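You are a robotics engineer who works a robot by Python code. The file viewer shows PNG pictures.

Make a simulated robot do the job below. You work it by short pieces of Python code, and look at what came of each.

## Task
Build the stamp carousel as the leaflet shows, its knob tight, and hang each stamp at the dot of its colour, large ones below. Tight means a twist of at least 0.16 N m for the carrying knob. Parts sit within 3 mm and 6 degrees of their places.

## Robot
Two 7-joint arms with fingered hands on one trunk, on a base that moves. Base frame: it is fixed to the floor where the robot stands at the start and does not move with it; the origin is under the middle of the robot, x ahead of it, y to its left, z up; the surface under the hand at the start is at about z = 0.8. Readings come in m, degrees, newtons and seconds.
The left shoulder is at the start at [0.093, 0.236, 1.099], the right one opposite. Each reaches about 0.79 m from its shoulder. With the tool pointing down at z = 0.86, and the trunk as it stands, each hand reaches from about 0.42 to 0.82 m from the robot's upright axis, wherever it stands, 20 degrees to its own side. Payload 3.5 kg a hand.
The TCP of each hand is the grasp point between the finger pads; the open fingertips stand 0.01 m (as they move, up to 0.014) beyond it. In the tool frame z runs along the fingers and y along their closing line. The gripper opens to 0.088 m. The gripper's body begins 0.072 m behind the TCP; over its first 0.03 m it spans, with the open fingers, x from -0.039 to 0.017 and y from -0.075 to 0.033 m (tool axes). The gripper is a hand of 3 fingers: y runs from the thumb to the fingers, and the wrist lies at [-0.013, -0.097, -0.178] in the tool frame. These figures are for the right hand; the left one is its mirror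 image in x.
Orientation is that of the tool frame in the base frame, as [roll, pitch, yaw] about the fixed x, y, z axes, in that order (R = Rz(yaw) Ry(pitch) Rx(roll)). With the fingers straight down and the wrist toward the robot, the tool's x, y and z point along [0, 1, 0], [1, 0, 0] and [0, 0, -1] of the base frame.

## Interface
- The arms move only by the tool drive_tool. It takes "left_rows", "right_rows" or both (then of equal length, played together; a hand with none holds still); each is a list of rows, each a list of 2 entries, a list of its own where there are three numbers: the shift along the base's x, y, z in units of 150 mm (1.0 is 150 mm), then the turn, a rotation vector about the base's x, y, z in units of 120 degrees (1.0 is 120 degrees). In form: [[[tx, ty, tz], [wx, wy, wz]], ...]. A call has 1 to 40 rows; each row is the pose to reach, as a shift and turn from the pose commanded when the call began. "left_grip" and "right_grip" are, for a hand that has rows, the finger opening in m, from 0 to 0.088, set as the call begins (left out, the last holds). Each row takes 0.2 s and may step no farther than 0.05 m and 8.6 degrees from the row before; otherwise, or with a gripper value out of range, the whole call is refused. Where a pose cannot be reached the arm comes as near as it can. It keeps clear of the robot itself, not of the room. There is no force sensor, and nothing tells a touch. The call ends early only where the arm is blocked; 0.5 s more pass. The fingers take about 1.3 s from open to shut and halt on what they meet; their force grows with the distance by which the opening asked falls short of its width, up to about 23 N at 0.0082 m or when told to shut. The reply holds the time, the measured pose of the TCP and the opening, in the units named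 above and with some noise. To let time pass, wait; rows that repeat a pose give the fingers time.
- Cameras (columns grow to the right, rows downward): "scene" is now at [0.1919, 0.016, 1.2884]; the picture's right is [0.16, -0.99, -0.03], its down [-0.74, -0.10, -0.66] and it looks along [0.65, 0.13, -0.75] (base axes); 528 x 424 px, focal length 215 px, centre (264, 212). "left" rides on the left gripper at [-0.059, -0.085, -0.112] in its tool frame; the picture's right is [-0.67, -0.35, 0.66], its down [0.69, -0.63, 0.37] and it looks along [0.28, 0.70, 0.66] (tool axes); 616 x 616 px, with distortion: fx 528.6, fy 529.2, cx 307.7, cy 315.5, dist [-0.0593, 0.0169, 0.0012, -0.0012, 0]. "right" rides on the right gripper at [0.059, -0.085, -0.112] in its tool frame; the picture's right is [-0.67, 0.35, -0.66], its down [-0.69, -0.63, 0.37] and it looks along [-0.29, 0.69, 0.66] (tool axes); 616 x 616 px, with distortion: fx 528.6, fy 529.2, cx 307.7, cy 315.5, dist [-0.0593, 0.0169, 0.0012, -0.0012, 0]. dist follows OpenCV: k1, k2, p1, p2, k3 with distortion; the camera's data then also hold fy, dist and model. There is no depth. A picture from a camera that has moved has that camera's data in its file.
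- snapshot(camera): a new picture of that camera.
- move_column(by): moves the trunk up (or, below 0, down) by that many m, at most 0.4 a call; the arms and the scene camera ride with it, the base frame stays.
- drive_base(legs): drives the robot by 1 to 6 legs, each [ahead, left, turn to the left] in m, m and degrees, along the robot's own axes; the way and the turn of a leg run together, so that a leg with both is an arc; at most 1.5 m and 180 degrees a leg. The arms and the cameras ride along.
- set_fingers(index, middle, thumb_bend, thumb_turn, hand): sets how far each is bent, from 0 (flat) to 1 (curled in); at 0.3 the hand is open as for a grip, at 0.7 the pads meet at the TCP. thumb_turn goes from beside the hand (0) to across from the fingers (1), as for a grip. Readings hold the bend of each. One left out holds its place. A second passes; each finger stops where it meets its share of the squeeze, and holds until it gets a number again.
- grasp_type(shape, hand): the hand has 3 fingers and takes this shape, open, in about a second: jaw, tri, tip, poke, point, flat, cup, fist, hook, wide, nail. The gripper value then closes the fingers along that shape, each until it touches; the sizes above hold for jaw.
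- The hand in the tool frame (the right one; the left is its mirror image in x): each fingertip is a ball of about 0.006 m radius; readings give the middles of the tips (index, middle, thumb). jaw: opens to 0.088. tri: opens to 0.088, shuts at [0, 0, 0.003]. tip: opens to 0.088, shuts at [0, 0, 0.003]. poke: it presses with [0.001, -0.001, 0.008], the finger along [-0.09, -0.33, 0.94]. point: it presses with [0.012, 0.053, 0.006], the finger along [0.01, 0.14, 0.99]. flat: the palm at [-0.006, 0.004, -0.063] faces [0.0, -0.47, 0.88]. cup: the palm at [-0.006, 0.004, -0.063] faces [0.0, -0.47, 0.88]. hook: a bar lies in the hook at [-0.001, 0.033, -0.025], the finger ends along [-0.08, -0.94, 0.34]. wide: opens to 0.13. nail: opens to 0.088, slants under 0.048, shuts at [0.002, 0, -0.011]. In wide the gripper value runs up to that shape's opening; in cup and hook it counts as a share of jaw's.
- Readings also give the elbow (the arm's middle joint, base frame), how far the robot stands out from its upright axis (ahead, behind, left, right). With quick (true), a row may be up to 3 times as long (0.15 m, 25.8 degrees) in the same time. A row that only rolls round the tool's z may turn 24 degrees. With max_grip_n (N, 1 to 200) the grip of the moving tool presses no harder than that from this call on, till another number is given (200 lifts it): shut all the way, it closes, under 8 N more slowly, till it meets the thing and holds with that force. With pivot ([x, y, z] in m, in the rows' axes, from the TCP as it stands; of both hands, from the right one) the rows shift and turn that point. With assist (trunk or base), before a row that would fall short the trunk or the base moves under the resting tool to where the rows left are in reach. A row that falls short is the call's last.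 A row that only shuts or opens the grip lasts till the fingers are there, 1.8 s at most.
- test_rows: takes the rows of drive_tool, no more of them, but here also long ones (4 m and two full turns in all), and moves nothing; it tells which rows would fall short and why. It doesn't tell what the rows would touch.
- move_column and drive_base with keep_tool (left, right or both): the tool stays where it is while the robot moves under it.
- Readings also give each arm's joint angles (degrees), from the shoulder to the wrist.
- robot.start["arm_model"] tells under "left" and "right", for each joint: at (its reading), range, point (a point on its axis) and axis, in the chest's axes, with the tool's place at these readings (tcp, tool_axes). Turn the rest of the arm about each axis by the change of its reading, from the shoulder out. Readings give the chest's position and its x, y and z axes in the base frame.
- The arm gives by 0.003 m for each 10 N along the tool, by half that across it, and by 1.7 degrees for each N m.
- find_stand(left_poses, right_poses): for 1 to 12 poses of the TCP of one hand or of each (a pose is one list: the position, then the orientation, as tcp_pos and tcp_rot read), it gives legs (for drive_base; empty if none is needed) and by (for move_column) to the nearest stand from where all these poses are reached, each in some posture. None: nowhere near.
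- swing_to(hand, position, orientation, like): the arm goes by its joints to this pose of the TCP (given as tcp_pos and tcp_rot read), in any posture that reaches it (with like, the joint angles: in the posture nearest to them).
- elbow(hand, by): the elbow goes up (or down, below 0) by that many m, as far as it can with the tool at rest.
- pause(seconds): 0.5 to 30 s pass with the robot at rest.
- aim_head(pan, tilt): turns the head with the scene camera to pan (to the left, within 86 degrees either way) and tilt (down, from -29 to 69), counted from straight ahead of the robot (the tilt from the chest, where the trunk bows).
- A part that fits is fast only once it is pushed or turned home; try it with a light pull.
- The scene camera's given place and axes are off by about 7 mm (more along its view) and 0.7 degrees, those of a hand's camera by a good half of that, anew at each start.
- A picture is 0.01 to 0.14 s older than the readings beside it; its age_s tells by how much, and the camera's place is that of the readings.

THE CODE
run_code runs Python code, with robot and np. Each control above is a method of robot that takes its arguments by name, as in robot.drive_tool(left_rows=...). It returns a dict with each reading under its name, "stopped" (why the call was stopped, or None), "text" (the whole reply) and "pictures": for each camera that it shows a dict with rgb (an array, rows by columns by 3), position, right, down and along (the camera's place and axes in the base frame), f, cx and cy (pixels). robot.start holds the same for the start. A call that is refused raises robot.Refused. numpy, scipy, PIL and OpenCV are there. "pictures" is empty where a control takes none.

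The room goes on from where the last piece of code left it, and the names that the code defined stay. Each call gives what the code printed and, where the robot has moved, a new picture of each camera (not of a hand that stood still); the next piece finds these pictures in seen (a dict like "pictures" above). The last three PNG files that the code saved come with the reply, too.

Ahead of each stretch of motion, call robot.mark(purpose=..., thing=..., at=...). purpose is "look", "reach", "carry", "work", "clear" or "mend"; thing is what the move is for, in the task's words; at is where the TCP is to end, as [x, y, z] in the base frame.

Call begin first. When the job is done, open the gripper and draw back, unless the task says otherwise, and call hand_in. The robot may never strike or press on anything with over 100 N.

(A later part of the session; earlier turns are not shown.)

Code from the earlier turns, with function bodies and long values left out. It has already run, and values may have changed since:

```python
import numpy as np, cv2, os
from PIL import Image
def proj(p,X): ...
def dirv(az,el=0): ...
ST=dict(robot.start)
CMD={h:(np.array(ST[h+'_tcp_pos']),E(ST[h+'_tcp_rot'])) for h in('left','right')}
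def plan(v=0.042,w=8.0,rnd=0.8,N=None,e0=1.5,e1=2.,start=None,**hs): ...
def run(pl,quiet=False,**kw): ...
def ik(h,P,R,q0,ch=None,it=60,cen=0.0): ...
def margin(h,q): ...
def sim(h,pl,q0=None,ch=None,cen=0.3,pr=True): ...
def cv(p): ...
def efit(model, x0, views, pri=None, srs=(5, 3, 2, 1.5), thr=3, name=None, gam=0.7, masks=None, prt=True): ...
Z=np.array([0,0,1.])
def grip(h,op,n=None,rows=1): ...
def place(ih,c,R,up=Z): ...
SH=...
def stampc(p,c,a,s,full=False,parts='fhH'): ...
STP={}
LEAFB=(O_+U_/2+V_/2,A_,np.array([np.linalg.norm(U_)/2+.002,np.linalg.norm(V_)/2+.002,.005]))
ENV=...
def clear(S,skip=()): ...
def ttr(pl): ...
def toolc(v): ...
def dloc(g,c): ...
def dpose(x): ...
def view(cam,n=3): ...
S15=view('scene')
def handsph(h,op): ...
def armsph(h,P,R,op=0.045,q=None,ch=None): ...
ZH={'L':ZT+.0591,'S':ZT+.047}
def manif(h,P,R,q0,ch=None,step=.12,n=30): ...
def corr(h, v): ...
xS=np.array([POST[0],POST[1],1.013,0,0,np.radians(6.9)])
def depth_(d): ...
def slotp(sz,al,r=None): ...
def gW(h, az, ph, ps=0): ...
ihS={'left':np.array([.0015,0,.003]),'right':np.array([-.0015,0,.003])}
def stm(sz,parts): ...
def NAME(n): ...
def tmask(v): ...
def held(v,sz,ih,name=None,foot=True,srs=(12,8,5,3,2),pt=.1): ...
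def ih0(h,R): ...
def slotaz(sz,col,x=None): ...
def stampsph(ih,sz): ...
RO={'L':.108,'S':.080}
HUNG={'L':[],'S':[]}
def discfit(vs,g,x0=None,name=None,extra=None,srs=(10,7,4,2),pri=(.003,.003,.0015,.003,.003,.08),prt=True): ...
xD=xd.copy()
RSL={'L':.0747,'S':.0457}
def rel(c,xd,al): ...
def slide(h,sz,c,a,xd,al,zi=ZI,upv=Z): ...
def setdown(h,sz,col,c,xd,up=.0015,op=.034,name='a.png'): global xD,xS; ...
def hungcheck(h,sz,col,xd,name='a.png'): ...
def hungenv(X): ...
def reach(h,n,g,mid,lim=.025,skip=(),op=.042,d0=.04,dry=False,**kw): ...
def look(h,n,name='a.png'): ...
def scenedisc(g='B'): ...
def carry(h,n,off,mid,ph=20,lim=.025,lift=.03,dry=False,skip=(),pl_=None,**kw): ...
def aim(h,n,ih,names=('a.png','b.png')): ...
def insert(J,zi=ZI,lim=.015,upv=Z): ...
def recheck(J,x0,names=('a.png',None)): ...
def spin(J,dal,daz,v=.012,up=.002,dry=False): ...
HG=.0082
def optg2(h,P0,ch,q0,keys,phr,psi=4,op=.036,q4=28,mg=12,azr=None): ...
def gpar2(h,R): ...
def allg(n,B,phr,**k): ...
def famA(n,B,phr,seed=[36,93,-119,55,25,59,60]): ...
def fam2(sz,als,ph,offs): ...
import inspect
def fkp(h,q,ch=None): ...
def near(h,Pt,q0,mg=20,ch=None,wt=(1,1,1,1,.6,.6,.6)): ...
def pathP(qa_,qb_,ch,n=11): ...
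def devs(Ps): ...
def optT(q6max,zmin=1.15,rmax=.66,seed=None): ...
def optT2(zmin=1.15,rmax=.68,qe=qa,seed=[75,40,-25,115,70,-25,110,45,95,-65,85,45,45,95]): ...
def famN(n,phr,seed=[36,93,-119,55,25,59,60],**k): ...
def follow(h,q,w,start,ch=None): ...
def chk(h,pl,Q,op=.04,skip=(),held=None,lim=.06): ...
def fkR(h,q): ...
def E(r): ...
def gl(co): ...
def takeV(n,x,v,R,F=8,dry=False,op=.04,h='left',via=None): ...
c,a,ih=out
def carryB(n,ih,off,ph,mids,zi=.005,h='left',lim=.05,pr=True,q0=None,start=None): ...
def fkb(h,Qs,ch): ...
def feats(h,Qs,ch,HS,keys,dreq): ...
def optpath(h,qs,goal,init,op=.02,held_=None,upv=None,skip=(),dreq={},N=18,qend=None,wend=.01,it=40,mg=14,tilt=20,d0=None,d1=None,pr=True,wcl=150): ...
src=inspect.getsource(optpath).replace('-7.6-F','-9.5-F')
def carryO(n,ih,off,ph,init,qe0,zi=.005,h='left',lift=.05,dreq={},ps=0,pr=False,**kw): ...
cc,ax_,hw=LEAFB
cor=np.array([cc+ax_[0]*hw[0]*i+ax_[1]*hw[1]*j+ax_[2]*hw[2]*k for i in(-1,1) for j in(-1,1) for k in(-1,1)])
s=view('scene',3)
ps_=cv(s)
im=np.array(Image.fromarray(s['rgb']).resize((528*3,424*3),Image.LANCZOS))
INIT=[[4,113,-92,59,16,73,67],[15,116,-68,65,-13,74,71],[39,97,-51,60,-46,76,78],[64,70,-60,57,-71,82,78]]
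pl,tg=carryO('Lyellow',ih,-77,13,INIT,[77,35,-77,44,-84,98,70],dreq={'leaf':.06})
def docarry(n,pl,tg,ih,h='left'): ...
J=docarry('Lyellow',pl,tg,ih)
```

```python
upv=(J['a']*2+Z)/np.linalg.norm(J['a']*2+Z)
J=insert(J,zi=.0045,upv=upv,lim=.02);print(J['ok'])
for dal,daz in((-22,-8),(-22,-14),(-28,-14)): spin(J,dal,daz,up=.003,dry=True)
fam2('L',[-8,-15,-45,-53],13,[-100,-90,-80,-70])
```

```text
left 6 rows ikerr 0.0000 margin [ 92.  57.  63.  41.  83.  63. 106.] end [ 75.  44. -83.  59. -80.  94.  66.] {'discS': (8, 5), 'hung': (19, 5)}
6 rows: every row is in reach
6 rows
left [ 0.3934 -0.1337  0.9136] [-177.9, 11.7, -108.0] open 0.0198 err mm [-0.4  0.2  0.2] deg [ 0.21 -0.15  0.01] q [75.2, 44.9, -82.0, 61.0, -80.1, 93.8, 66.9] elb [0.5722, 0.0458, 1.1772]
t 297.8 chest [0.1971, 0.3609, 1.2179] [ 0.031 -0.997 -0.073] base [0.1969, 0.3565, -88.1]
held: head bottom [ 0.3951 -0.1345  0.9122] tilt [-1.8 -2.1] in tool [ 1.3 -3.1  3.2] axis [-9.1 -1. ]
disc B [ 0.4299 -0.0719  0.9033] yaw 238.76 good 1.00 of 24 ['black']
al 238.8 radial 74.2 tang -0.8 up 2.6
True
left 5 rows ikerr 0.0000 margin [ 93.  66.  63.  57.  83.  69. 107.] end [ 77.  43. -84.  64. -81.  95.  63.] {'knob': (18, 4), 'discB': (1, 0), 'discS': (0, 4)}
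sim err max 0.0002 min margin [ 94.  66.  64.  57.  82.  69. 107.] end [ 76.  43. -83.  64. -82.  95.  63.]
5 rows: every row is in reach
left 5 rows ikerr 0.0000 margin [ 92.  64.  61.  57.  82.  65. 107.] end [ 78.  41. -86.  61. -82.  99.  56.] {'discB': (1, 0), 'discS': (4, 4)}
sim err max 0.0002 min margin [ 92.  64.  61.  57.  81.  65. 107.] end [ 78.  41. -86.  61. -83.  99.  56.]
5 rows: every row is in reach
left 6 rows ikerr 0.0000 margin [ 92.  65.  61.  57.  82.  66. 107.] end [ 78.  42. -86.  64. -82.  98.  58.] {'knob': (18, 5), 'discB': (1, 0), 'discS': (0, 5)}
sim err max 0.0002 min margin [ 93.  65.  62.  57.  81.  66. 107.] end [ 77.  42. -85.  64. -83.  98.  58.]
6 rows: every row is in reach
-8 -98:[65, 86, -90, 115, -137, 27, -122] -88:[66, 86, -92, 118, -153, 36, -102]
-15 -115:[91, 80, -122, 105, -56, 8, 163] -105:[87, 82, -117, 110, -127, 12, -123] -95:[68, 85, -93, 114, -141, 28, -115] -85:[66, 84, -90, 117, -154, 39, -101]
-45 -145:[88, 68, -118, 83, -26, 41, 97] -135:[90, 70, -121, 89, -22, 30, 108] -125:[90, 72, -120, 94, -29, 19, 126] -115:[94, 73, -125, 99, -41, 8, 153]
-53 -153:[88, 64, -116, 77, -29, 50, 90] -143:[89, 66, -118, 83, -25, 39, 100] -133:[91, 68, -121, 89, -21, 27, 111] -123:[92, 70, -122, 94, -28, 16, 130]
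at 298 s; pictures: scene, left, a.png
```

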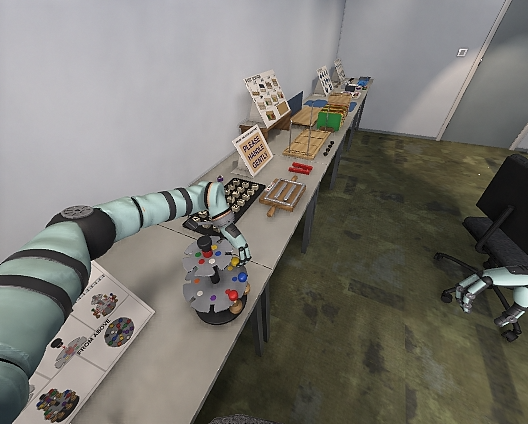

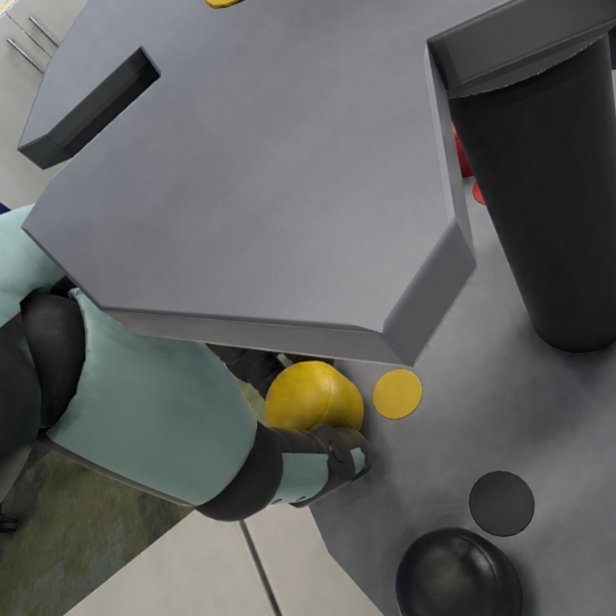

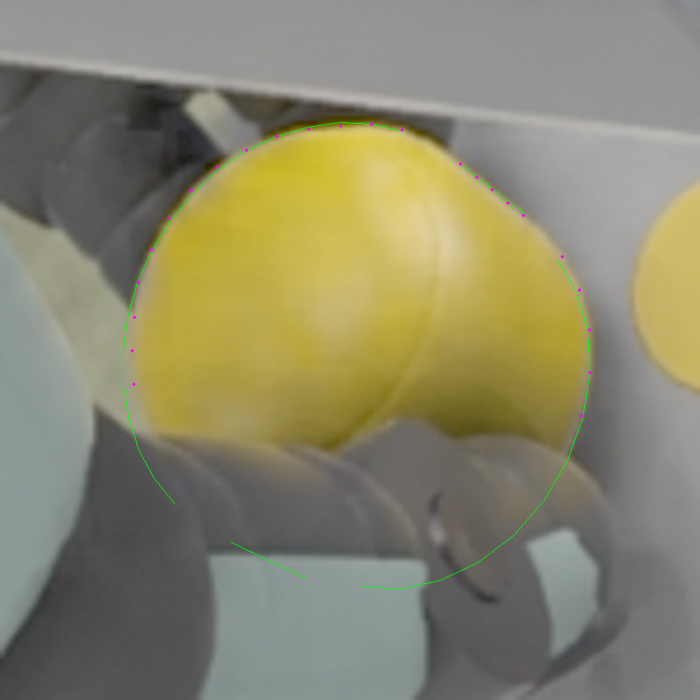

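```python
def fam3(sz,al,ph,offs,ps=-3,seeds=([66,85,-91,115,35,-32,70],[88,58,-121,81,-34,63,72],[75,45,-82,61,-80,94,66],[50,40,-50,125,50,-100,100]),skip=('table','hung'),h='left',top=3):
    out=[]
    for o in offs:
        az=al+o;R=gW(h,az,ph,ps);P=slotp(sz,al)+Z*.0125-R.apply(ihS[h]);P2=P+dirv(al)*.04;best=[]
        dh=min(clear(armsph(h,P,R,.034),('table','hung','disc'+('B' if sz=='L' else 'S'))).values())
        for s_ in seeds:
            for q in manif(h,P,R,s_,None,.25,7):
                if q[2]>30 or q[1]>115 or abs(q[4])>125: continue
                q2,e=ik(h,P2,R,q,it=30)
                if e>1e-3: continue
                d=min(min(clear(armsph(h,P_,R,.034,q_)[len(handsph(h,.034)):],skip).values()) for P_,q_ in((P,q),(P2,q2)));mg=min(margin(h,q).min(),margin(h,q2).min(),q2[3]-18)
                if d>.02 and mg>6: best.append((min(d*1e3,45)+min(mg,25),q,d))
        best.sort(key=lambda b:-b[0]);u=[]
        for b in best:
            if all(np.abs(b[1]-c[1]).max()>50 for c in u): u.append(b)
        print('  al %d az %d hand %d:'%(al,az,dh*1e3),' '.join('%s(%d)'%(b[1].round().astype(int).tolist(),b[2]*1e3) for b in u[:top]))
for al in(-10,13,35,58):
    fam3('L',al,15,[-105,-90,-75])
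```

```text
al -10 az -115 hand 16: [82, 82, -110, 105, 120, -18, -1](78) [37, 78, -50, 104, 102, -46, 18](74) [17, 41, 0, 103, 93, -96, 24](61)
  al -10 az -100 hand 18: [77, 85, -103, 111, 71, -21, 59](95) [37, 80, -51, 111, 81, -43, 48](82) [14, 36, 3, 110, 81, -97, 39](67)
  al -10 az -85 hand 15: [80, 84, -108, 117, 46, -32, 103](99) [41, 82, -58, 116, 62, -48, 82](87) [12, 46, -6, 115, 70, -87, 61](54)
  al 13 az -92 hand 16: [13, 69, -21, 119, 73, -64, 60](52) [83, 88, -113, 120, 42, -26, 97](113)
  al 13 az -77 hand 18: [6, 36, 1, 123, 64, -99, 68](69) [33, 83, -53, 125, 54, -56, 99](84) [91, 84, -123, 125, 32, -40, 129](109)
  al 13 az -62 hand 15: [7, 37, -4, 126, 56, -105, 89](67) [38, 81, -58, 128, 52, -71, 124](84) [89, 82, -120, 128, 39, -57, 147](99)
  al 35 az -70 hand 16: [3, 42, -5, 130, 59, -99, 84](66) [96, 82, -131, 132, 29, -51, 148](115) [37, 85, -60, 132, 48, -64, 119](88)
  al 35 az -55 hand 18: [4, 32, -6, 132, 52, -114, 99](64) [91, 79, -124, 134, 41, -69, 162](105) [35, 79, -57, 134, 52, -84, 138](79)
  al 35 az -40 hand 15: [7, 31, -11, 132, 50, -127, 122](54) [43, 75, -64, 134, 60, -102, 161](82)
  al 58 az -47 hand 16: 
  al 58 az -32 hand 18: 
  al 58 az -17 hand 15:
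at 298 s; pictures: none, as the robot has not moved
```

```python
an_=np.linspace(0,2*np.pi,25)[:-1]
def dots2(v,g,cols,x0,name=None,pri=(.003,.003,.0003,.0005,.0005,.08)):
    x0=np.array(x0,float);x0[3:5]=0
    def m(x,k,p):
        t,R=dpose(x);return [t+R.apply(dloc(g,c)+.00745*np.c_[np.cos(an_),np.sin(an_),0*an_]) for c in cols]
    return efit(m,x0,[cv(v)],pri=pri,srs=(10,7,4,2),name=name)
x0=xD.copy();x0[:3]=[.4294,-.0725,.9007]
xd=dots2(J['v'],'B',['yellow','black'],x0,'a.png');rel(J['c'],xd,slotaz('L','yellow',xd));print(np.degrees(xd[5]))
```

```text
fit [ 0.4302 -0.0718  0.9031 -0.      0.      4.1594] sd [0.12 0.03 0.2  0.5  0.5  1.87] n 48 med 0.20 inl 1.00
al 238.3 radial 74.5 tang -0.5 up 2.8
238.31463380233768
at 298 s; pictures: a.png
```

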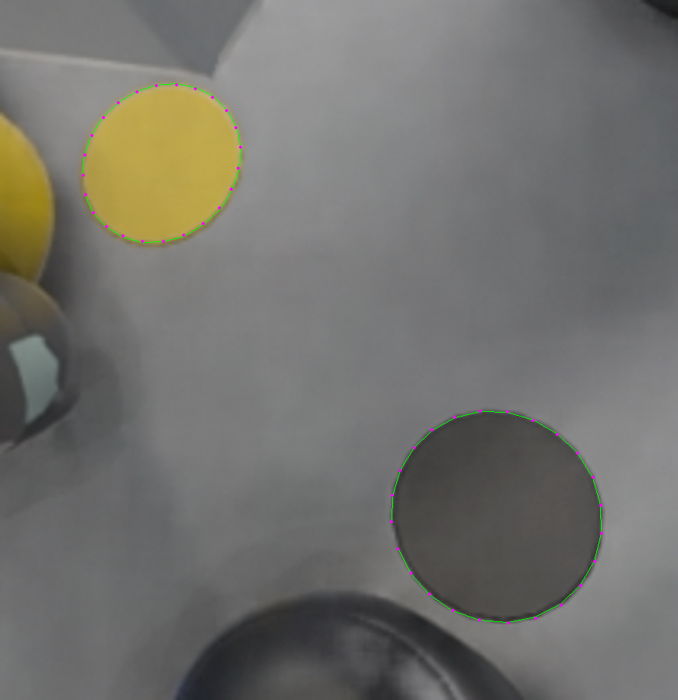

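```python
robot.mark(purpose='clear',thing='large yellow stamp',at=[float(a) for a in CMD['left'][0]+dirv(238)*.03+Z*.04])
grip('left',.034);xD[5]=xd[5];HUNG['L'].append('yellow')
v=view('left');xd=dots2(v,'B',['yellow','black'],xd);al=slotaz('L','yellow',xd);c0=xd[:3]+dirv(al)*RSL['L']
x=efit(lambda x,k,p:stampc(p,np.array(x[:3])-Z*SH['L'][6],Z,SH['L'],False,'H'),c0,[cv(v)],pri=[.003,.003,.0003],srs=(10,7,4,2),name='a.png',gam=.5,masks=[tmask(v)],prt=False);rel(x,xd,al)
```

```text
t 299.2 opening 0.0339 [[-0.0065, 0.0213, 0.0036], [0.0088, 0.0271, 0.0028], [-0.0001, -0.0242, 0.003]] None
  (moving: left 2 of 3 alike)
fit [ 0.43   -0.0719  0.9028  0.     -0.0001  4.1367] sd [0.13 0.03 0.23 0.5  0.51 1.82] n 48 med 0.21 inl 1.00
al 237.0 radial 73.3 tang 1.2 up 0.2
at 299 s; pictures: scene, left, a.png
```

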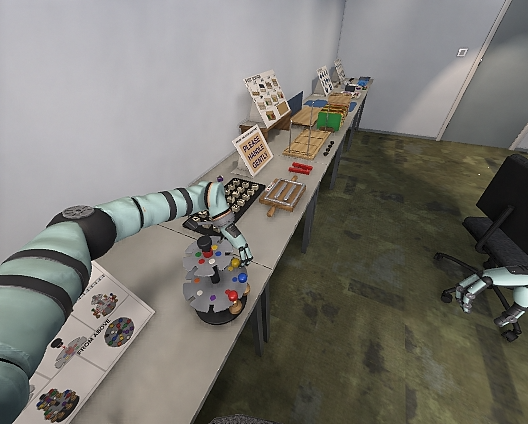

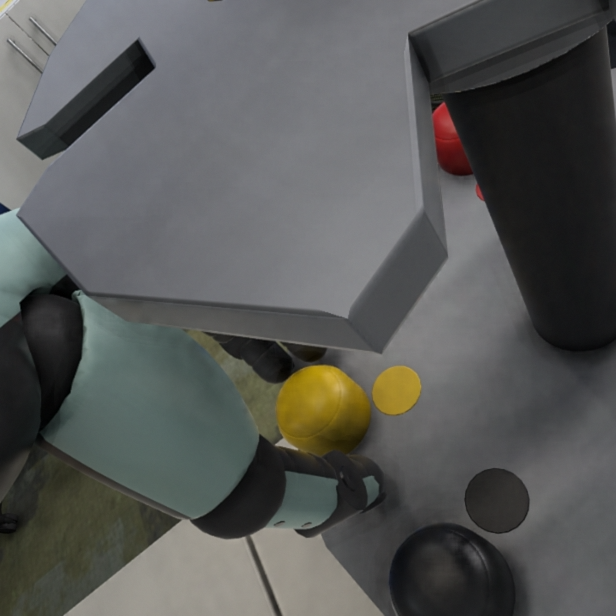

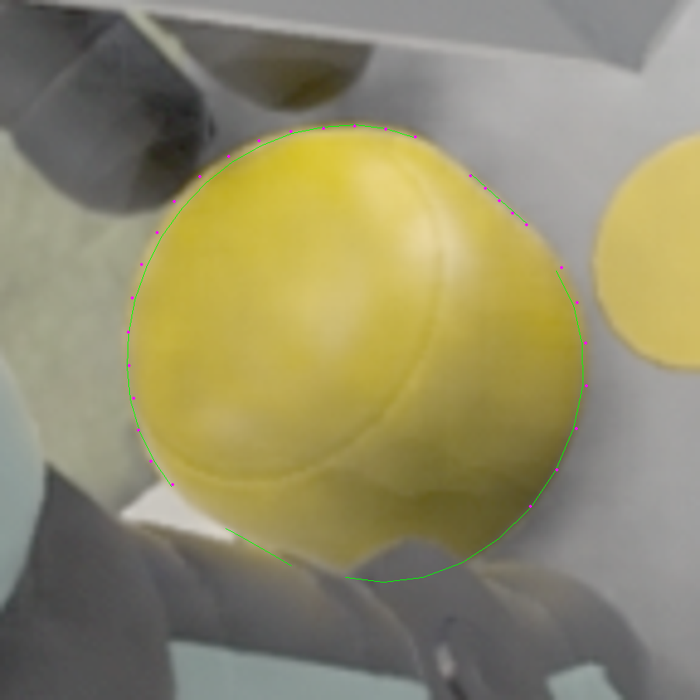

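```python
xD[5]=xd[5]
def reachO(n,Rg,qg,init,out,h='left',d=.055,op=.04,dreq={},pr=False,first=None,**kw):
    p0,R0=CMD[h];Pg=np.array([*STP[n][:2],ZH[n[0]]+HG])-Rg.apply(ihS[h]);pre=(Pg+Z*d,Rg)
    w0=first or [(p0+Z*.008+out*.003,R0,.4),(p0+Z*.028+out*.022,R0,.6)];qu=follow(h,ST[h+'_joint angles'],w0,CMD[h])[1][-1]
    qend=follow(h,qg,[pre],(Pg,Rg))[1][-1];u=w0[-1][0]-p0
    Qa,W=optpath(h,qu,pre,list(init)+[qend],op=op,qend=qend,wend=.05,d0=u/np.linalg.norm(u),d1=Z,dreq={'discB':.03,'base':.03,'hung':.03,'discS':.035,'leaf':.06,n:.03}|dreq,**kw)
    if pr:
        for q_,w_ in list(zip(Qa,W))[::2]: print(q_.round(0),w_[0].round(3),gpar2(h,w_[1]).round(0))
    pl=plan(**{h:w0+W[1:-1]+[pre]},rnd=.6);Q,Er=sim(h,pl,cen=0,pr=False);chk(h,pl,Q,op=op,lim=.04);print('err',Er.max().round(4),'want',qend.round(0))
    Q3,Er=sim(h,pl,cen=.03,pr=False);print('  with centring:',end=' ');chk(h,pl,Q3,op=op,lim=.025)
    pi_,Q2,Er=follow(h,Q[-1],[(Pg,Rg)],pre);print('  down:',end=' ');chk(h,pi_,Q2,op=op,skip=(n,'table'),lim=.04)
    return pl,Pg
for phr in((12,20),(17,22),(20,24)):
    r=famN('Lorange',phr);print(round(r[0]*1e3),r[1].round(0),gpar2('left',r[2]).round(0),r[3])
r=famN('Lorange',(18,22));Rg=r[2];qg=r[1]
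outv=lambda h='left',al=0:(lambda u:u*np.sign(u@dirv(al)))(dirv(gpar2(h,CMD[h][1])[0]+90))
BACK=[[73,62,-70,44,-69,90,69],[50,90,-59,53,-45,78,78],[31,102,-69,60,-24,70,77],[30,111,-100,64,5,69,65]]
pl,Pg=reachO('Lorange',Rg,qg,BACK,outv('left',237),pr=True)
```

```text
39 [  45.   95. -129.   53.   21.   70.   54.] [-93.  12.  -4.] leaf
36 [  42.   95. -127.   54.   25.   69.   63.] [-83.  17.  -4.] leaf
33 [  38.   95. -122.   54.   26.   69.   68.] [-77.  20.  -4.] leaf
cost 14.91 null 0.02 logman -9.0 len 0.84 t 2s
[ 79.  41. -83.  52. -80. 100.  62.] [ 0.387 -0.155  0.941] [162.  11.  -2.]
[ 80.  45. -80.  52. -78.  98.  72.] [ 0.408 -0.175  0.978] [174.  12.  -2.]
[ 81.  57. -78.  56. -76.  99.  79.] [ 0.481 -0.175  1.026] [-173.   12.   -2.]
[ 80.  72. -77.  61. -74. 101.  83.] [ 0.574 -0.146  1.073] [-161.   13.   -2.]
[ 78.  88. -76.  64. -71. 102.  85.] [ 0.668 -0.096  1.114] [-147.   13.   -1.]
[ 73. 102. -76.  65. -65. 100.  87.] [ 0.749 -0.032  1.137] [-133.   13.    0.]
[ 67. 113. -82.  65. -53.  95.  86.] [0.813 0.036 1.129] [-119.   14.    1.]
[ 61. 118. -95.  65. -36.  87.  83.] [0.86  0.101 1.092] [-105.   16.    0.]
[  57.  116. -111.   62.  -15.   78.   78.] [0.892 0.15  1.028] [-92.  18.  -1.]
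[  48.  105. -123.   61.   13.   67.   72.] [0.901 0.165 0.925] [-81.  18.  -4.]
24 rows, margin [89. 28. 25. 50. 84. 62. 85.] end [  47.  105. -122.   61.   13.   66.   72.] {'wall': (35, 19), 'leaf': (29, 23), 'knob': (38, 0), 'discB': (6, 0), 'discS': (12, 0), 'Lorange': (38, 23), 'hung': (5, 0)}
err 0.0001 want [  51.  105. -127.   61.   14.   67.   71.]
  with centring: 24 rows, margin [89. 28. 31. 50. 84. 62. 85.] end [  42.  105. -116.   61.   12.   66.   73.] {'discB': (6, 0), 'discS': (12, 0), 'hung': (5, 0)}
  down: 4 rows, margin [105.  43.  24.  52. 140.  95. 101.] end [  39.   95. -123.   54.   24.   69.   65.] {'leaf': (29, 0), 'Syellow': (31, 3)}
at 299 s; pictures: none, as the robot has not moved
```

```python
def doreach(n,pl,Pg,op=.038,h='left'):
    if ttr(pl):
        robot.mark(purpose='reach',thing=NAME(n),at=[float(a) for a in Pg]);r=run(pl,**({h+'_grip':op} if op else {}))
        v=view(h,4);x=efit(stm(n[0],'fH'),[*STP[n][:2],ZH[n[0]]],[cv(v)],pri=[.006,.006,.002],srs=(14,9,5,3,2),name='a.png',gam=.6,masks=[tmask(v)]);print('moved',((x[:2]-STP[n][:2])*1e3).round(1),'dz',round((x[2]-ZH[n[0]])*1e3,1));return x,v
x,v=doreach('Lorange',pl,Pg,op=None)
```

```text
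24 rows: every row is in reach
24 rows
left [0.901  0.1666 0.9253] [-176.0, 17.9, 10.4] open 0.0327 err mm [0.6 1.5 0.3] deg [-0.17 -0.13  0.04] q [42.6, 106.5, -116.2, 62.7, 12.6, 65.5, 72.1] elb [0.7348, 0.3128, 1.2793]
t 304.5 chest [0.1995, 0.3619, 1.2174] [ 0.031 -0.997 -0.071] base [0.1969, 0.3565, -88.1]
fit [0.9004 0.1672 0.8603] sd [0.1  0.19 0.58] n 43 med 0.42 inl 0.77
moved [-0.5  1.8] dz 1.8
at 304 s; pictures: scene, left, a.png
```

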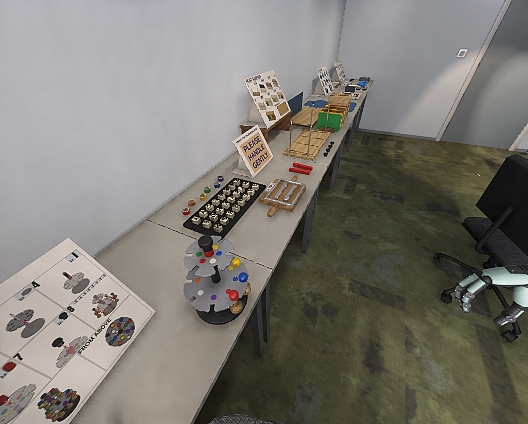

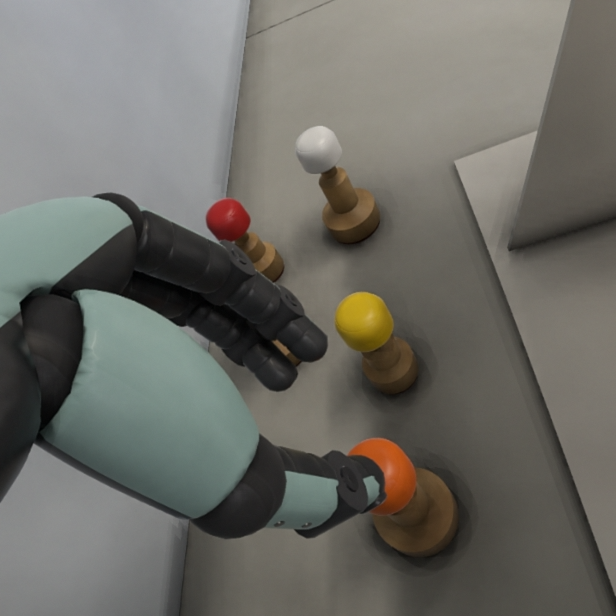

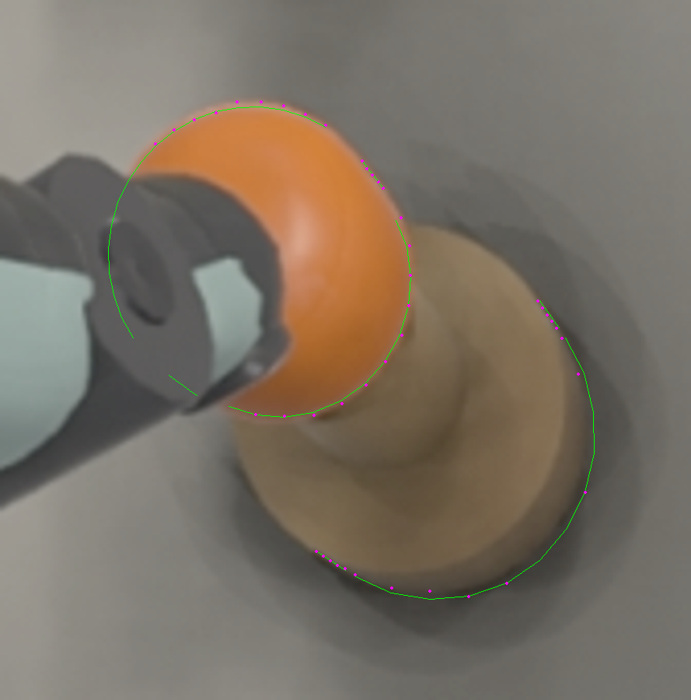

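```python
def takeV(n,x,v,R,F=8,dry=False,op=.04,h='left',dz=None,setop=True):
    z=ZH[n[0]]+dz if dz is not None else x[2]
    P=np.array([x[0],x[1],z+HG])-R.apply(ihS[h])+corr(h,v)
    d=(Z*2-R.apply(Z))/3
    pl=plan(**{h:[(P+d*.025,R),(P,R,.5)]},v=.028,rnd=.5);Q,Er=sim(h,pl,cen=0.03,pr=False);chk(h,pl,Q,op=op,skip=(n,'table'))
    if ttr(pl) and not dry:
        robot.mark(purpose='reach',thing=NAME(n),at=[float(a) for a in P]);r=run(pl,**({h+'_grip':op} if setop else {}))
        if not r['stopped']:
            grip(h,0.0,F);vv=view(h);return held(vv,n[0],ih0(h,CMD[h][1]),'a.png')
c,a,ih=takeV('Lorange',x,v,Rg,dz=.0025)
s,xx=scenedisc('B');x0=xS.copy();xx,g=discfit([s],'S',x0,srs=(6,4,3,2),pri=(.002,.002,.0003,.003,.003,.2))
if g>.7: xS[5]=xx[5]
```

```text
5 rows, margin [ 98.  42.  32.  54. 144.  97. 100.] end [  32.   97. -112.   56.   20.   66.   67.] {'wall': (46, 1), 'leaf': (30, 0), 'strut': (42, 4), 'Syellow': (34, 4), 'Sgreen': (57, 4)}
5 rows: every row is in reach
5 rows
left [0.901  0.1677 0.8727] [-176.0, 17.8, 10.4] open 0.0385 err mm [-0.  -0.4  1.2] deg [-0.16 -0.23  0.04] q [39.9, 96.9, -123.5, 56.1, 24.8, 68.1, 63.9] elb [0.738, 0.2858, 1.238]
t 306.4 chest [0.1996, 0.3617, 1.2172] [ 0.031 -0.997 -0.072] base [0.1969, 0.3565, -88.1]
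t 307.7 opening 0.0212 [[-0.0048, 0.0164, 0.0033], [0.0091, 0.0167, 0.0029], [-0.0002, -0.0167, 0.0022]] None
  (moving: left 2 of 3 alike)
held: head bottom [0.9015 0.168  0.8616] tilt [ 0.9 -0.4] in tool [ 5.1 -0.4  9.2] axis [-17.   -3.3]
disc B [ 0.4303 -0.0726  0.9009] yaw 237.74 good 0.99 of 126 ['yellow', 'orange', 'white', 'purple', 'red', 'blue']
disc S [ 0.4307 -0.0735  1.0129] yaw 193.15 good 1.00 of 102 ['blue', 'yellow', 'green', 'red', 'white']
at 308 s; pictures: scene, left, a.png
```

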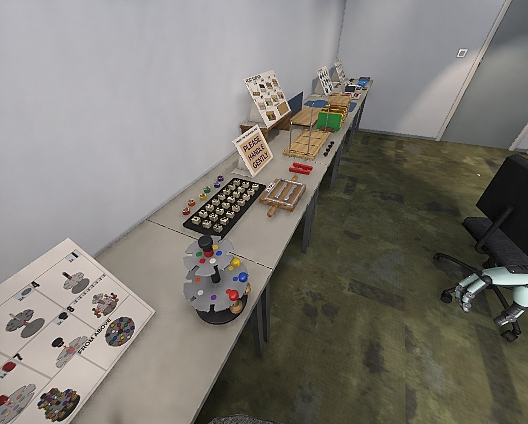

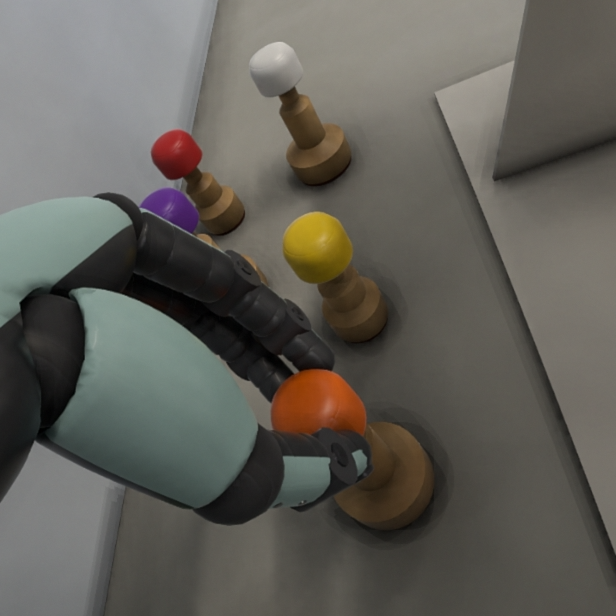

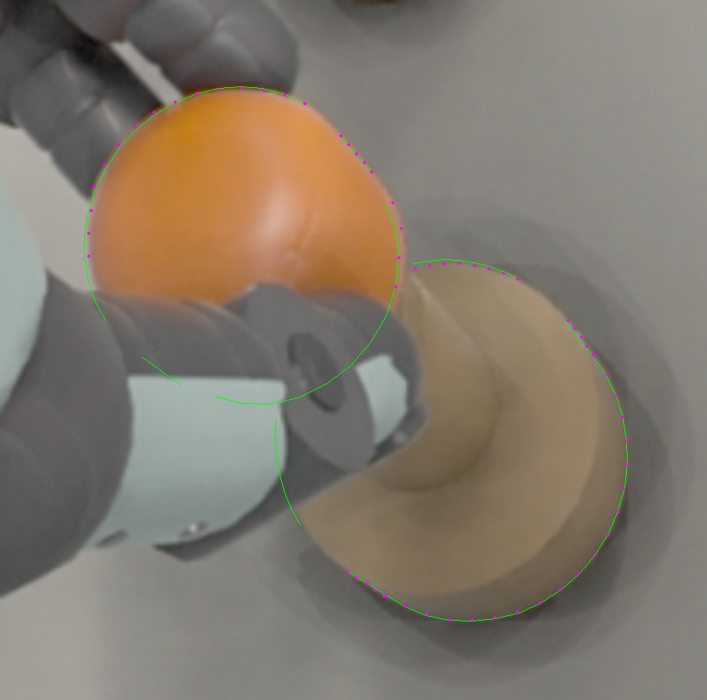

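```python
cands={}
for k_,(off,init,qe0) in enumerate(((-90,[[45,112,-115,62,0,75,70],[45,110,-85,75,-5,50,80],[40,95,-65,100,30,0,85]],[33,83,-53,125,54,-56,99]),
   (-95,[[45,112,-115,62,0,75,70],[55,118,-110,80,0,60,80],[70,100,-110,105,30,10,90]],[83,88,-113,120,42,-26,97]),
   (-95,[[35,112,-105,62,0,75,70],[30,105,-60,70,-15,60,80],[20,85,-35,100,30,0,70]],[13,69,-21,119,73,-64,60]))):
    print('---',k_);cands[k_]=carryO('Lorange',ih,off,17,init,qe0,dreq={'leaf':.06},pr=True)
```

```text
--- 0
cost 7.71 null 0.03 logman -9.6 len 0.77 t 3s
[  48.  105. -124.   62.   14.   66.   71.] [0.901 0.168 0.921] [-81.  18.  -4.]
[  56.  116. -114.   63.   -3.   73.   83.] [0.902 0.139 1.024] [-81.  22.   2.]
[  61.  118. -102.   67.  -10.   66.   94.] [0.883 0.06  1.078] [-83.  21.  10.]
[ 66. 114. -93.  72. -15.  55. 105.] [ 0.841 -0.03   1.106] [-86.  20.  15.]
[ 70. 109. -88.  81. -19.  44. 114.] [ 0.765 -0.096  1.109] [-91.  20.  18.]
[ 70. 106. -87.  94. -13.  30. 115.] [ 0.667 -0.124  1.088] [-97.  22.  21.]
[ 62. 100. -82. 106.   5.  11. 106.] [ 0.587 -0.128  1.037] [-97.  23.  21.]
[ 48.  95. -73. 111.  12.  -6. 106.] [ 0.564 -0.116  0.976] [-91.  22.  17.]
[ 51.  95. -79. 118.  24. -23. 108.] [ 0.565 -0.083  0.939] [-83.  19.   9.]
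[ 60.  96. -87. 124.  49. -36. 101.] [ 0.545 -0.049  0.932] [-77.  17.  -3.]
24 rows, margin [ 98.  29.  23.  21. 119.  92.  57.] end [ 60.  93. -88. 123.  44. -37. 106.] {'wall': (37, 4), 'leaf': (31, 1), 'base': (27, 23), 'discB': (11, 23), 'hung': (38, 18)}
err 0.0001 tilt 25.0
  with centring: 24 rows, margin [100.  29.  25.  21. 123.  91.  56.] end [ 68.  92. -98. 123.  41. -35. 110.] {'discB': (11, 23)}
  slide: 6 rows, margin [109.  55.  59.  19. 119. 120.  60.] end [ 61.  88. -87. 125.  45. -44. 112.] {'discB': (2, 4), 'discS': (20, 5), 'hung': (12, 5)}
--- 1
cost 8.98 null 0.04 logman -9.6 len 0.78 t 3s
[  48.  105. -124.   62.   14.   66.   71.] [0.901 0.168 0.921] [-81.  18.  -4.]
[  55.  122. -111.   73.    2.   56.  100.] [0.908 0.144 1.025] [-64.  23.  -0.]
[  56.  129. -101.   88.   10.   29.  116.] [0.901 0.085 1.067] [-51.  25.   8.]
[ 64. 128. -97. 100.  21.   2. 123.] [0.874 0.011 1.09 ] [-42.  27.  16.]
[ 68. 120. -91. 105.  27. -16. 128.] [ 0.816 -0.074  1.109] [-41.  31.  20.]
[ 71. 109. -87. 110.  29. -24. 128.] [ 0.709 -0.136  1.089] [-51.  31.  19.]
[ 69. 100. -89. 107.  24. -15. 122.] [ 0.638 -0.156  1.037] [-66.  30.  15.]
[ 75.  95. -99. 105.  26.  -7. 111.] [ 0.597 -0.146  0.994] [-77.  28.  11.]
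[  84.   94. -114.  110.   31.  -10.  105.] [ 0.58  -0.106  0.956] [-82.  23.   5.]
[  89.   94. -121.  122.   40.  -25.  104.] [ 0.545 -0.048  0.932] [-82.  17.  -3.]
24 rows, margin [ 89.  18.  23.  23. 122.  96.  41.] end [  77.   92. -109.  121.   39.  -28.  106.] {'leaf': (31, 1), 'base': (27, 23), 'strut': (39, 12), 'discB': (10, 23), 'hung': (39, 23)}
err 0.0001 tilt 27.0
  with centring: 24 rows, margin [ 82.  18.  25.  23. 127.  97.  44.] end [  83.   91. -115.  121.   36.  -27.  109.] {'discB': (10, 23)}
  slide: 6 rows, margin [ 93.  55.  38.  21. 125. 129.  60.] end [  77.   88. -106.  123.   39.  -35.  112.] {'discB': (2, 3), 'discS': (20, 5), 'hung': (11, 5)}
--- 2
cost 6.51 null 0.02 logman -9.5 len 0.73 t 2s
[  48.  105. -124.   62.   14.   66.   71.] [0.901 0.168 0.921] [-81.  18.  -4.]
[  54.  122. -115.   71.    8.   65.   86.] [0.906 0.156 1.032] [-70.  25.   4.]
[  55.  130. -106.   84.   14.   47.   97.] [0.896 0.117 1.08 ] [-59.  26.  11.]
[ 53. 133. -94.  97.  21.  22. 110.] [0.878 0.06  1.102] [-50.  25.  14.]
[ 45. 131. -78. 105.  28.  -1. 122.] [ 0.85  -0.     1.114] [-44.  24.  17.]
[ 34. 126. -59. 108.  40. -18. 121.] [ 0.813 -0.057  1.121] [-42.  23.  18.]
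[ 29. 119. -46. 110.  53. -28. 111.] [ 0.757 -0.091  1.11 ] [-48.  21.  17.]
[ 28. 112. -43. 115.  61. -34.  99.] [ 0.689 -0.093  1.065] [-58.  18.  11.]
[ 28. 103. -44. 119.  64. -37.  89.] [ 0.618 -0.076  1.001] [-70.  16.   4.]
[ 28.  92. -49. 121.  64. -40.  80.] [ 0.545 -0.048  0.932] [-82.  17.  -3.]
22 rows, margin [76. 14. 23. 23. 96. 96. 44.] end [ 17.  83. -34. 120.  65. -49.  77.] {'leaf': (31, 1), 'base': (27, 21), 'discB': (10, 21), 'hung': (39, 21)}
err 0.0002 tilt 22.0
  with centring: 22 rows, margin [ 97.  14.  25.  23. 101.  96.  54.] end [ 31.  89. -53. 121.  59. -41.  84.] {'discB': (10, 21)}
  slide: 6 rows, margin [ 83.  64. 111.  22.  99. 107.  89.] end [ 21.  77. -36. 122.  62. -57.  83.] {'discB': (2, 3), 'discS': (20, 5), 'hung': (11, 5)}
at 308 s; pictures: none, as the robot has not moved
```

```python
pl,tg=cands[0];J=docarry('Lorange',pl,tg,ih)
```

```text
24 rows: every row is in reach
24 rows
left [ 0.5359 -0.0503  0.9174] [-176.6, 17.1, 13.8] open 0.0186 err mm [1.  0.5 1.1] deg [-0.03  0.06  0.07] q [56.1, 93.2, -83.9, 123.8, 45.0, -37.4, 105.1] elb [0.729, 0.2375, 1.2496]
t 313.7 chest [0.1975, 0.3617, 1.2199] [ 0.031 -0.997 -0.071] base [0.1969, 0.3565, -88.1]
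  (moving: left 1 of 3 alike)
held: head bottom [ 0.5385 -0.0514  0.9044] tilt [ 7.1 -1.6] in tool [ 6.4  1.6 12.1] axis [-10.6  -0.2]
disc B [ 0.4323 -0.0723  0.9016] yaw 237.74 good 1.00 of 78 ['black', 'green', 'orange', 'white']
al 372.7 radial 108.2 tang -3.1 up 2.8
at 314 s; pictures: scene, left, a.png, b.png
```

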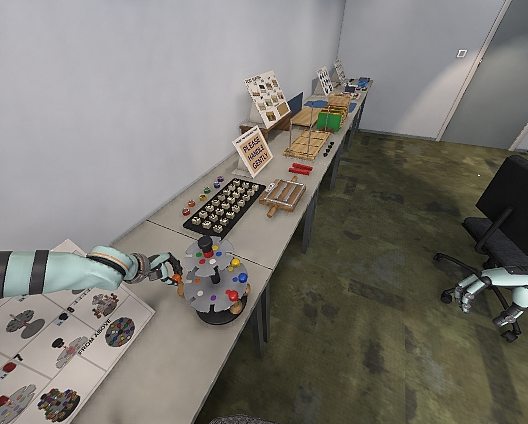

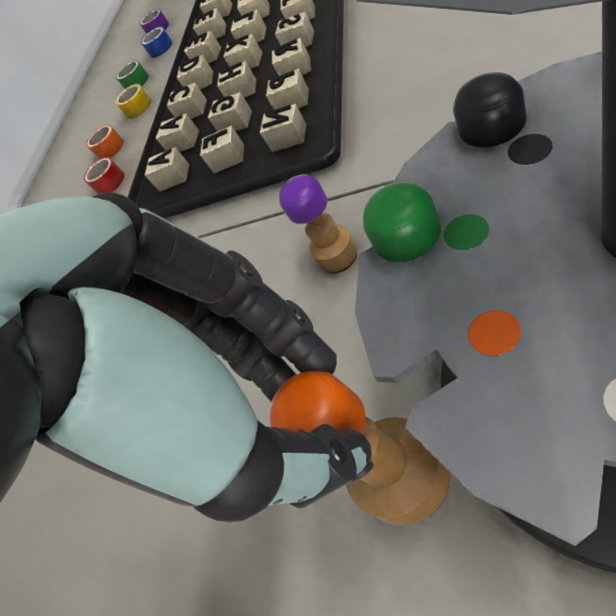

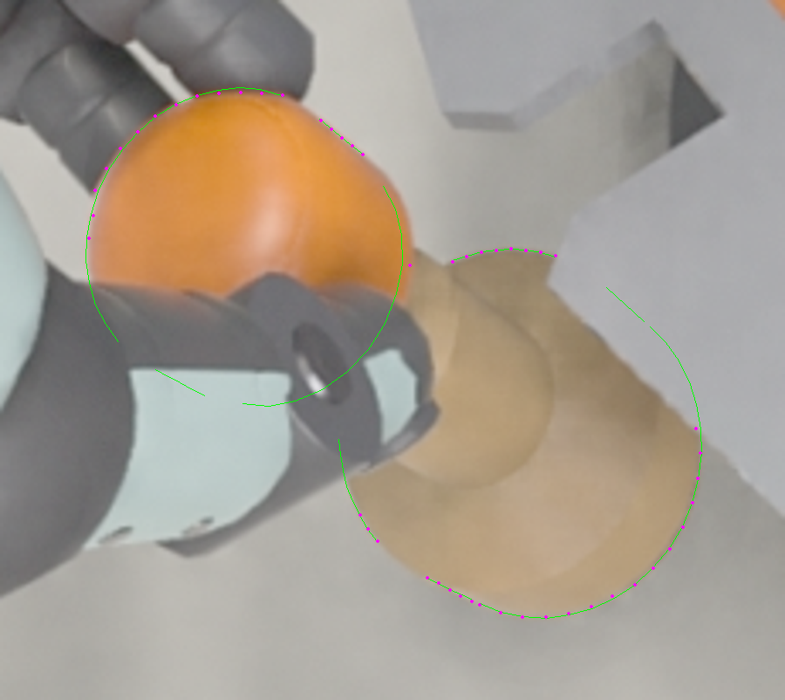

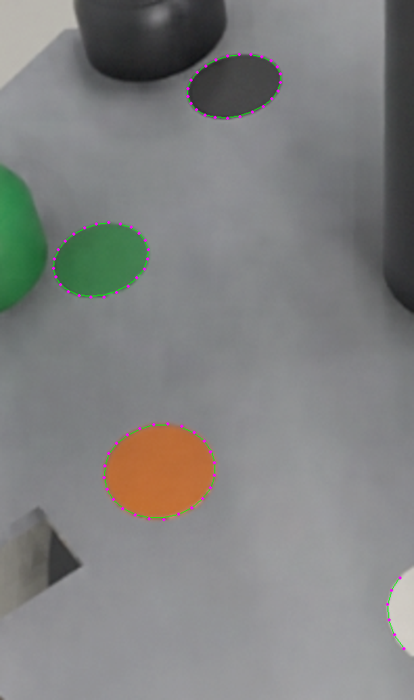

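```python
J=aim('left','Lorange',J['ih']);print(ST['left_opening'],ST['left_fingertips'])
```

```text
(moving: left 2 of 3 alike)
held: head bottom [ 0.5385 -0.0514  0.9043] tilt [ 7.1 -1.6] in tool [ 6.4  1.6 12.1] axis [-10.6  -0.2]
disc B [ 0.4323 -0.0723  0.9016] yaw 237.74 good 0.99 of 78 ['black', 'green', 'orange', 'white']
al 372.7 radial 108.2 tang -3.1 up 2.7
0.0186 [[-0.0043, 0.0143, 0.0028], [0.0091, 0.0167, 0.0029], [0.0005, -0.0145, 0.0032]]
at 314 s; pictures: a.png, b.png
```

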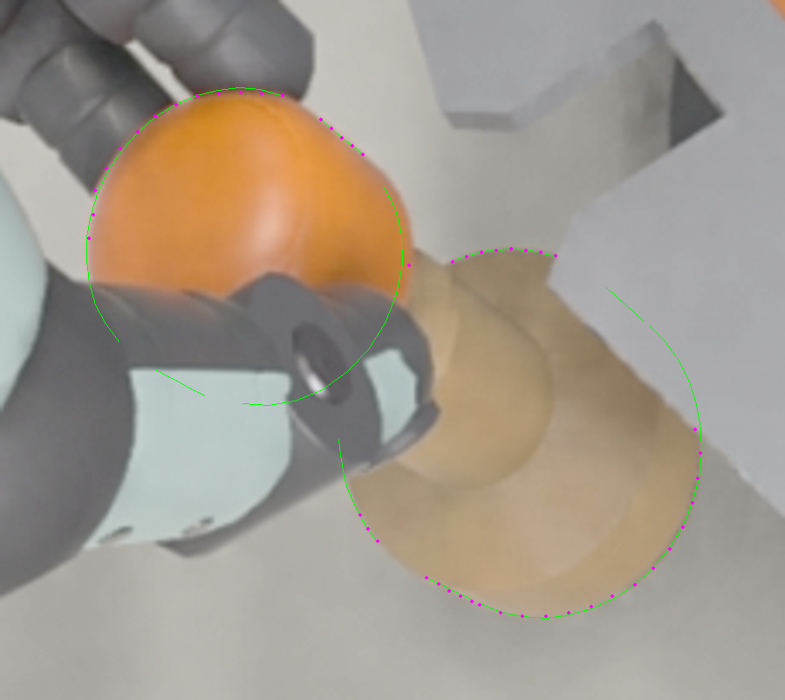

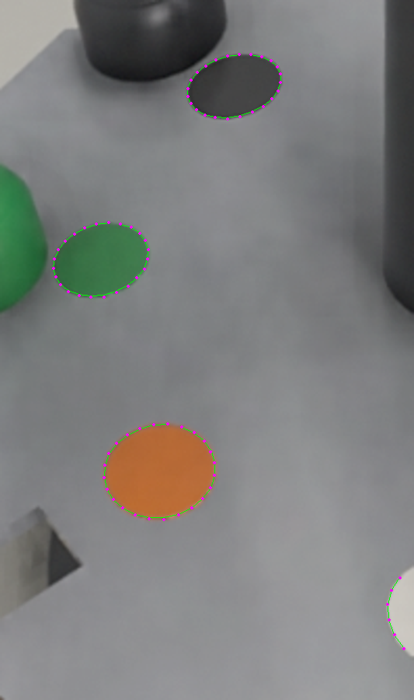

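```python
u=J['c']-cv(J['v'])['position'];u/=np.linalg.norm(u);J['c']=J['c']-u*.0015;t_,R_=toolc(J['v']);J['ih']=(R_.inv().apply(J['c']-t_),J['ih'][1]);rel(J['c'],J['xd'],J['al'])
upv=(J['a']+Z)/np.linalg.norm(J['a']+Z)
J=insert(J,zi=.0045,upv=upv,lim=.02);print(J['ok'])
for dal,daz in((-45,-40),(-60,-52),(-75,-65),(-90,-80)): spin(J,dal,daz,up=.004,dry=True)
```

```text
al 372.7 radial 108.0 tang -2.4 up 4.0
left 6 rows ikerr 0.0000 margin [111.  55.  66.  18. 116. 110.  64.] end [ 45.  85. -67. 126.  48. -54. 107.] {'discS': (15, 5)}
6 rows: every row is in reach
6 rows
left [ 0.5018 -0.0554  0.9171] [-178.2, 14.0, 13.4] open 0.0186 err mm [0.5 0.3 0.6] deg [0.01 0.21 0.09] q [56.6, 87.5, -81.8, 127.2, 44.0, -50.8, 113.1] elb [0.7218, 0.2122, 1.2356]
t 315.3 chest [0.1974, 0.3615, 1.2199] [ 0.031 -0.997 -0.071] base [0.1969, 0.3565, -88.1]
  (moving: left 1 of 3 alike)
held: head bottom [ 0.5018 -0.054   0.9099] tilt [ 3.8 -0.5] in tool [ 4.4 -2.   8.1] axis [-10.5  -0.3]
disc B [ 0.4301 -0.0727  0.9032] yaw 237.71 good 1.00 of 72 ['green', 'orange', 'white']
al 372.7 radial 74.9 tang 0.3 up 3.2
True
left 8 rows ikerr 0.0000 margin [107.  60.  62.  19.  57. 115.  64.] end [ 59.  79. -76. 101. 107. -34.  10.] {'discB': (4, 0), 'discS': (13, 6)}
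sim err max 0.0001 min margin [ 93.  60.  44.  19.  49. 116.  63.] end [ 74.  79. -98. 101. 115. -24.   3.]
8 rows: every row is in reach
left 9 rows ikerr 0.0000 margin [105.  60.  61.  19.  44. 115.  64.] end [ 54.  72. -65.  92. 120. -48.  -6.] {'discB': (4, 0), 'discS': (12, 7)}
sim err max 0.0002 min margin [ 92.  60.  44.  19.  33. 116.  63.] end [ 69.  74. -88.  92. 131. -36. -17.]
9 rows: every row is in reach
left 11 rows ikerr 0.0001 margin [106.  60.  61.  19.  38.  98.  64.] end [ 50.  62. -53.  83. 125. -66. -15.] {'discB': (4, 0), 'discS': (12, 9)}
sim err max 0.0002 min margin [ 93.  60.  44.  19.  23. 114.  63.] end [ 68.  68. -83.  83. 141. -50. -29.]
11 rows: every row is in reach
left 13 rows ikerr 0.0001 margin [106.  60.  61.  19.  35.  78.  64.] end [ 50.  52. -44.  73. 127. -86. -22.] {'discB': (4, 0), 'discS': (12, 11)}
sim err max 0.0001 min margin [93. 60. 44. 19. 16. 99. 63.] end [ 69.  60. -80.  74. 148. -65. -38.]
13 rows: every row is in reach
at 315 s; pictures: scene, left, a.png
```

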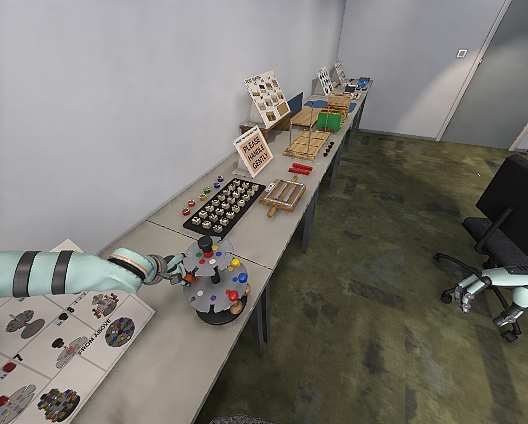

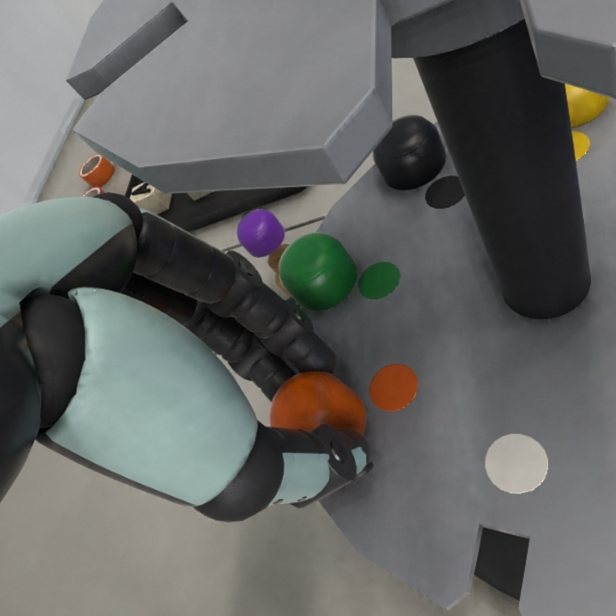

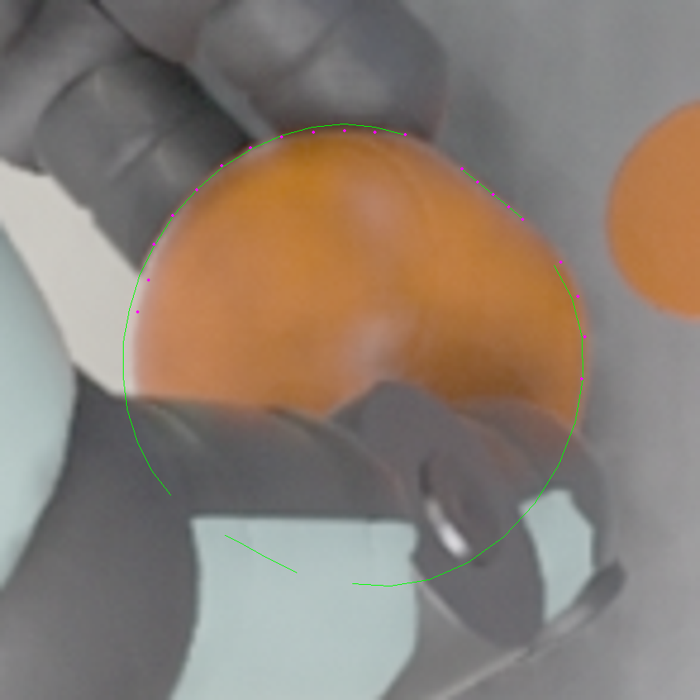

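```python
J2=spin(J,-40,-32,up=.004,v=.010);print(J2['ok'])
```

```text
left 8 rows ikerr 0.0000 margin [109.  60.  64.  19.  73. 115.  63.] end [ 60.  81. -79. 105.  91. -30.  31.] {'discB': (4, 0), 'discS': (13, 7)}
sim err max 0.0002 min margin [ 93.  60.  45.  19.  72. 115.  62.] end [  77.   81. -102.  105.   92.  -20.   30.]
8 rows: every row is in reach
8 rows
left [ 0.4949 -0.1054  0.9175] [-178.2, 13.8, -18.5] open 0.0199 err mm [ 0.1 -0.7  0.2] deg [ 0.06 -0.01  0.19] q [74.5, 81.6, -98.6, 106.5, 90.3, -21.4, 32.1] elb [0.7028, 0.1684, 1.251]
t 317.2 chest [0.1974, 0.3612, 1.2199] [ 0.031 -0.997 -0.071] base [0.1969, 0.3565, -88.1]
  (moving: left 2 of 3 alike)
held: head bottom [ 0.4961 -0.103   0.9109] tilt [ 2.6 -2.6] in tool [ 3.4 -4.6  5.6] axis [-10.6  -0.3]
disc B [ 0.4301 -0.0737  0.9016] yaw 198.43 good 1.00 of 48 ['orange', 'white']
al 333.4 radial 74.2 tang -0.4 up 2.8
True
at 317 s; pictures: scene, left, a.png, b.png
```

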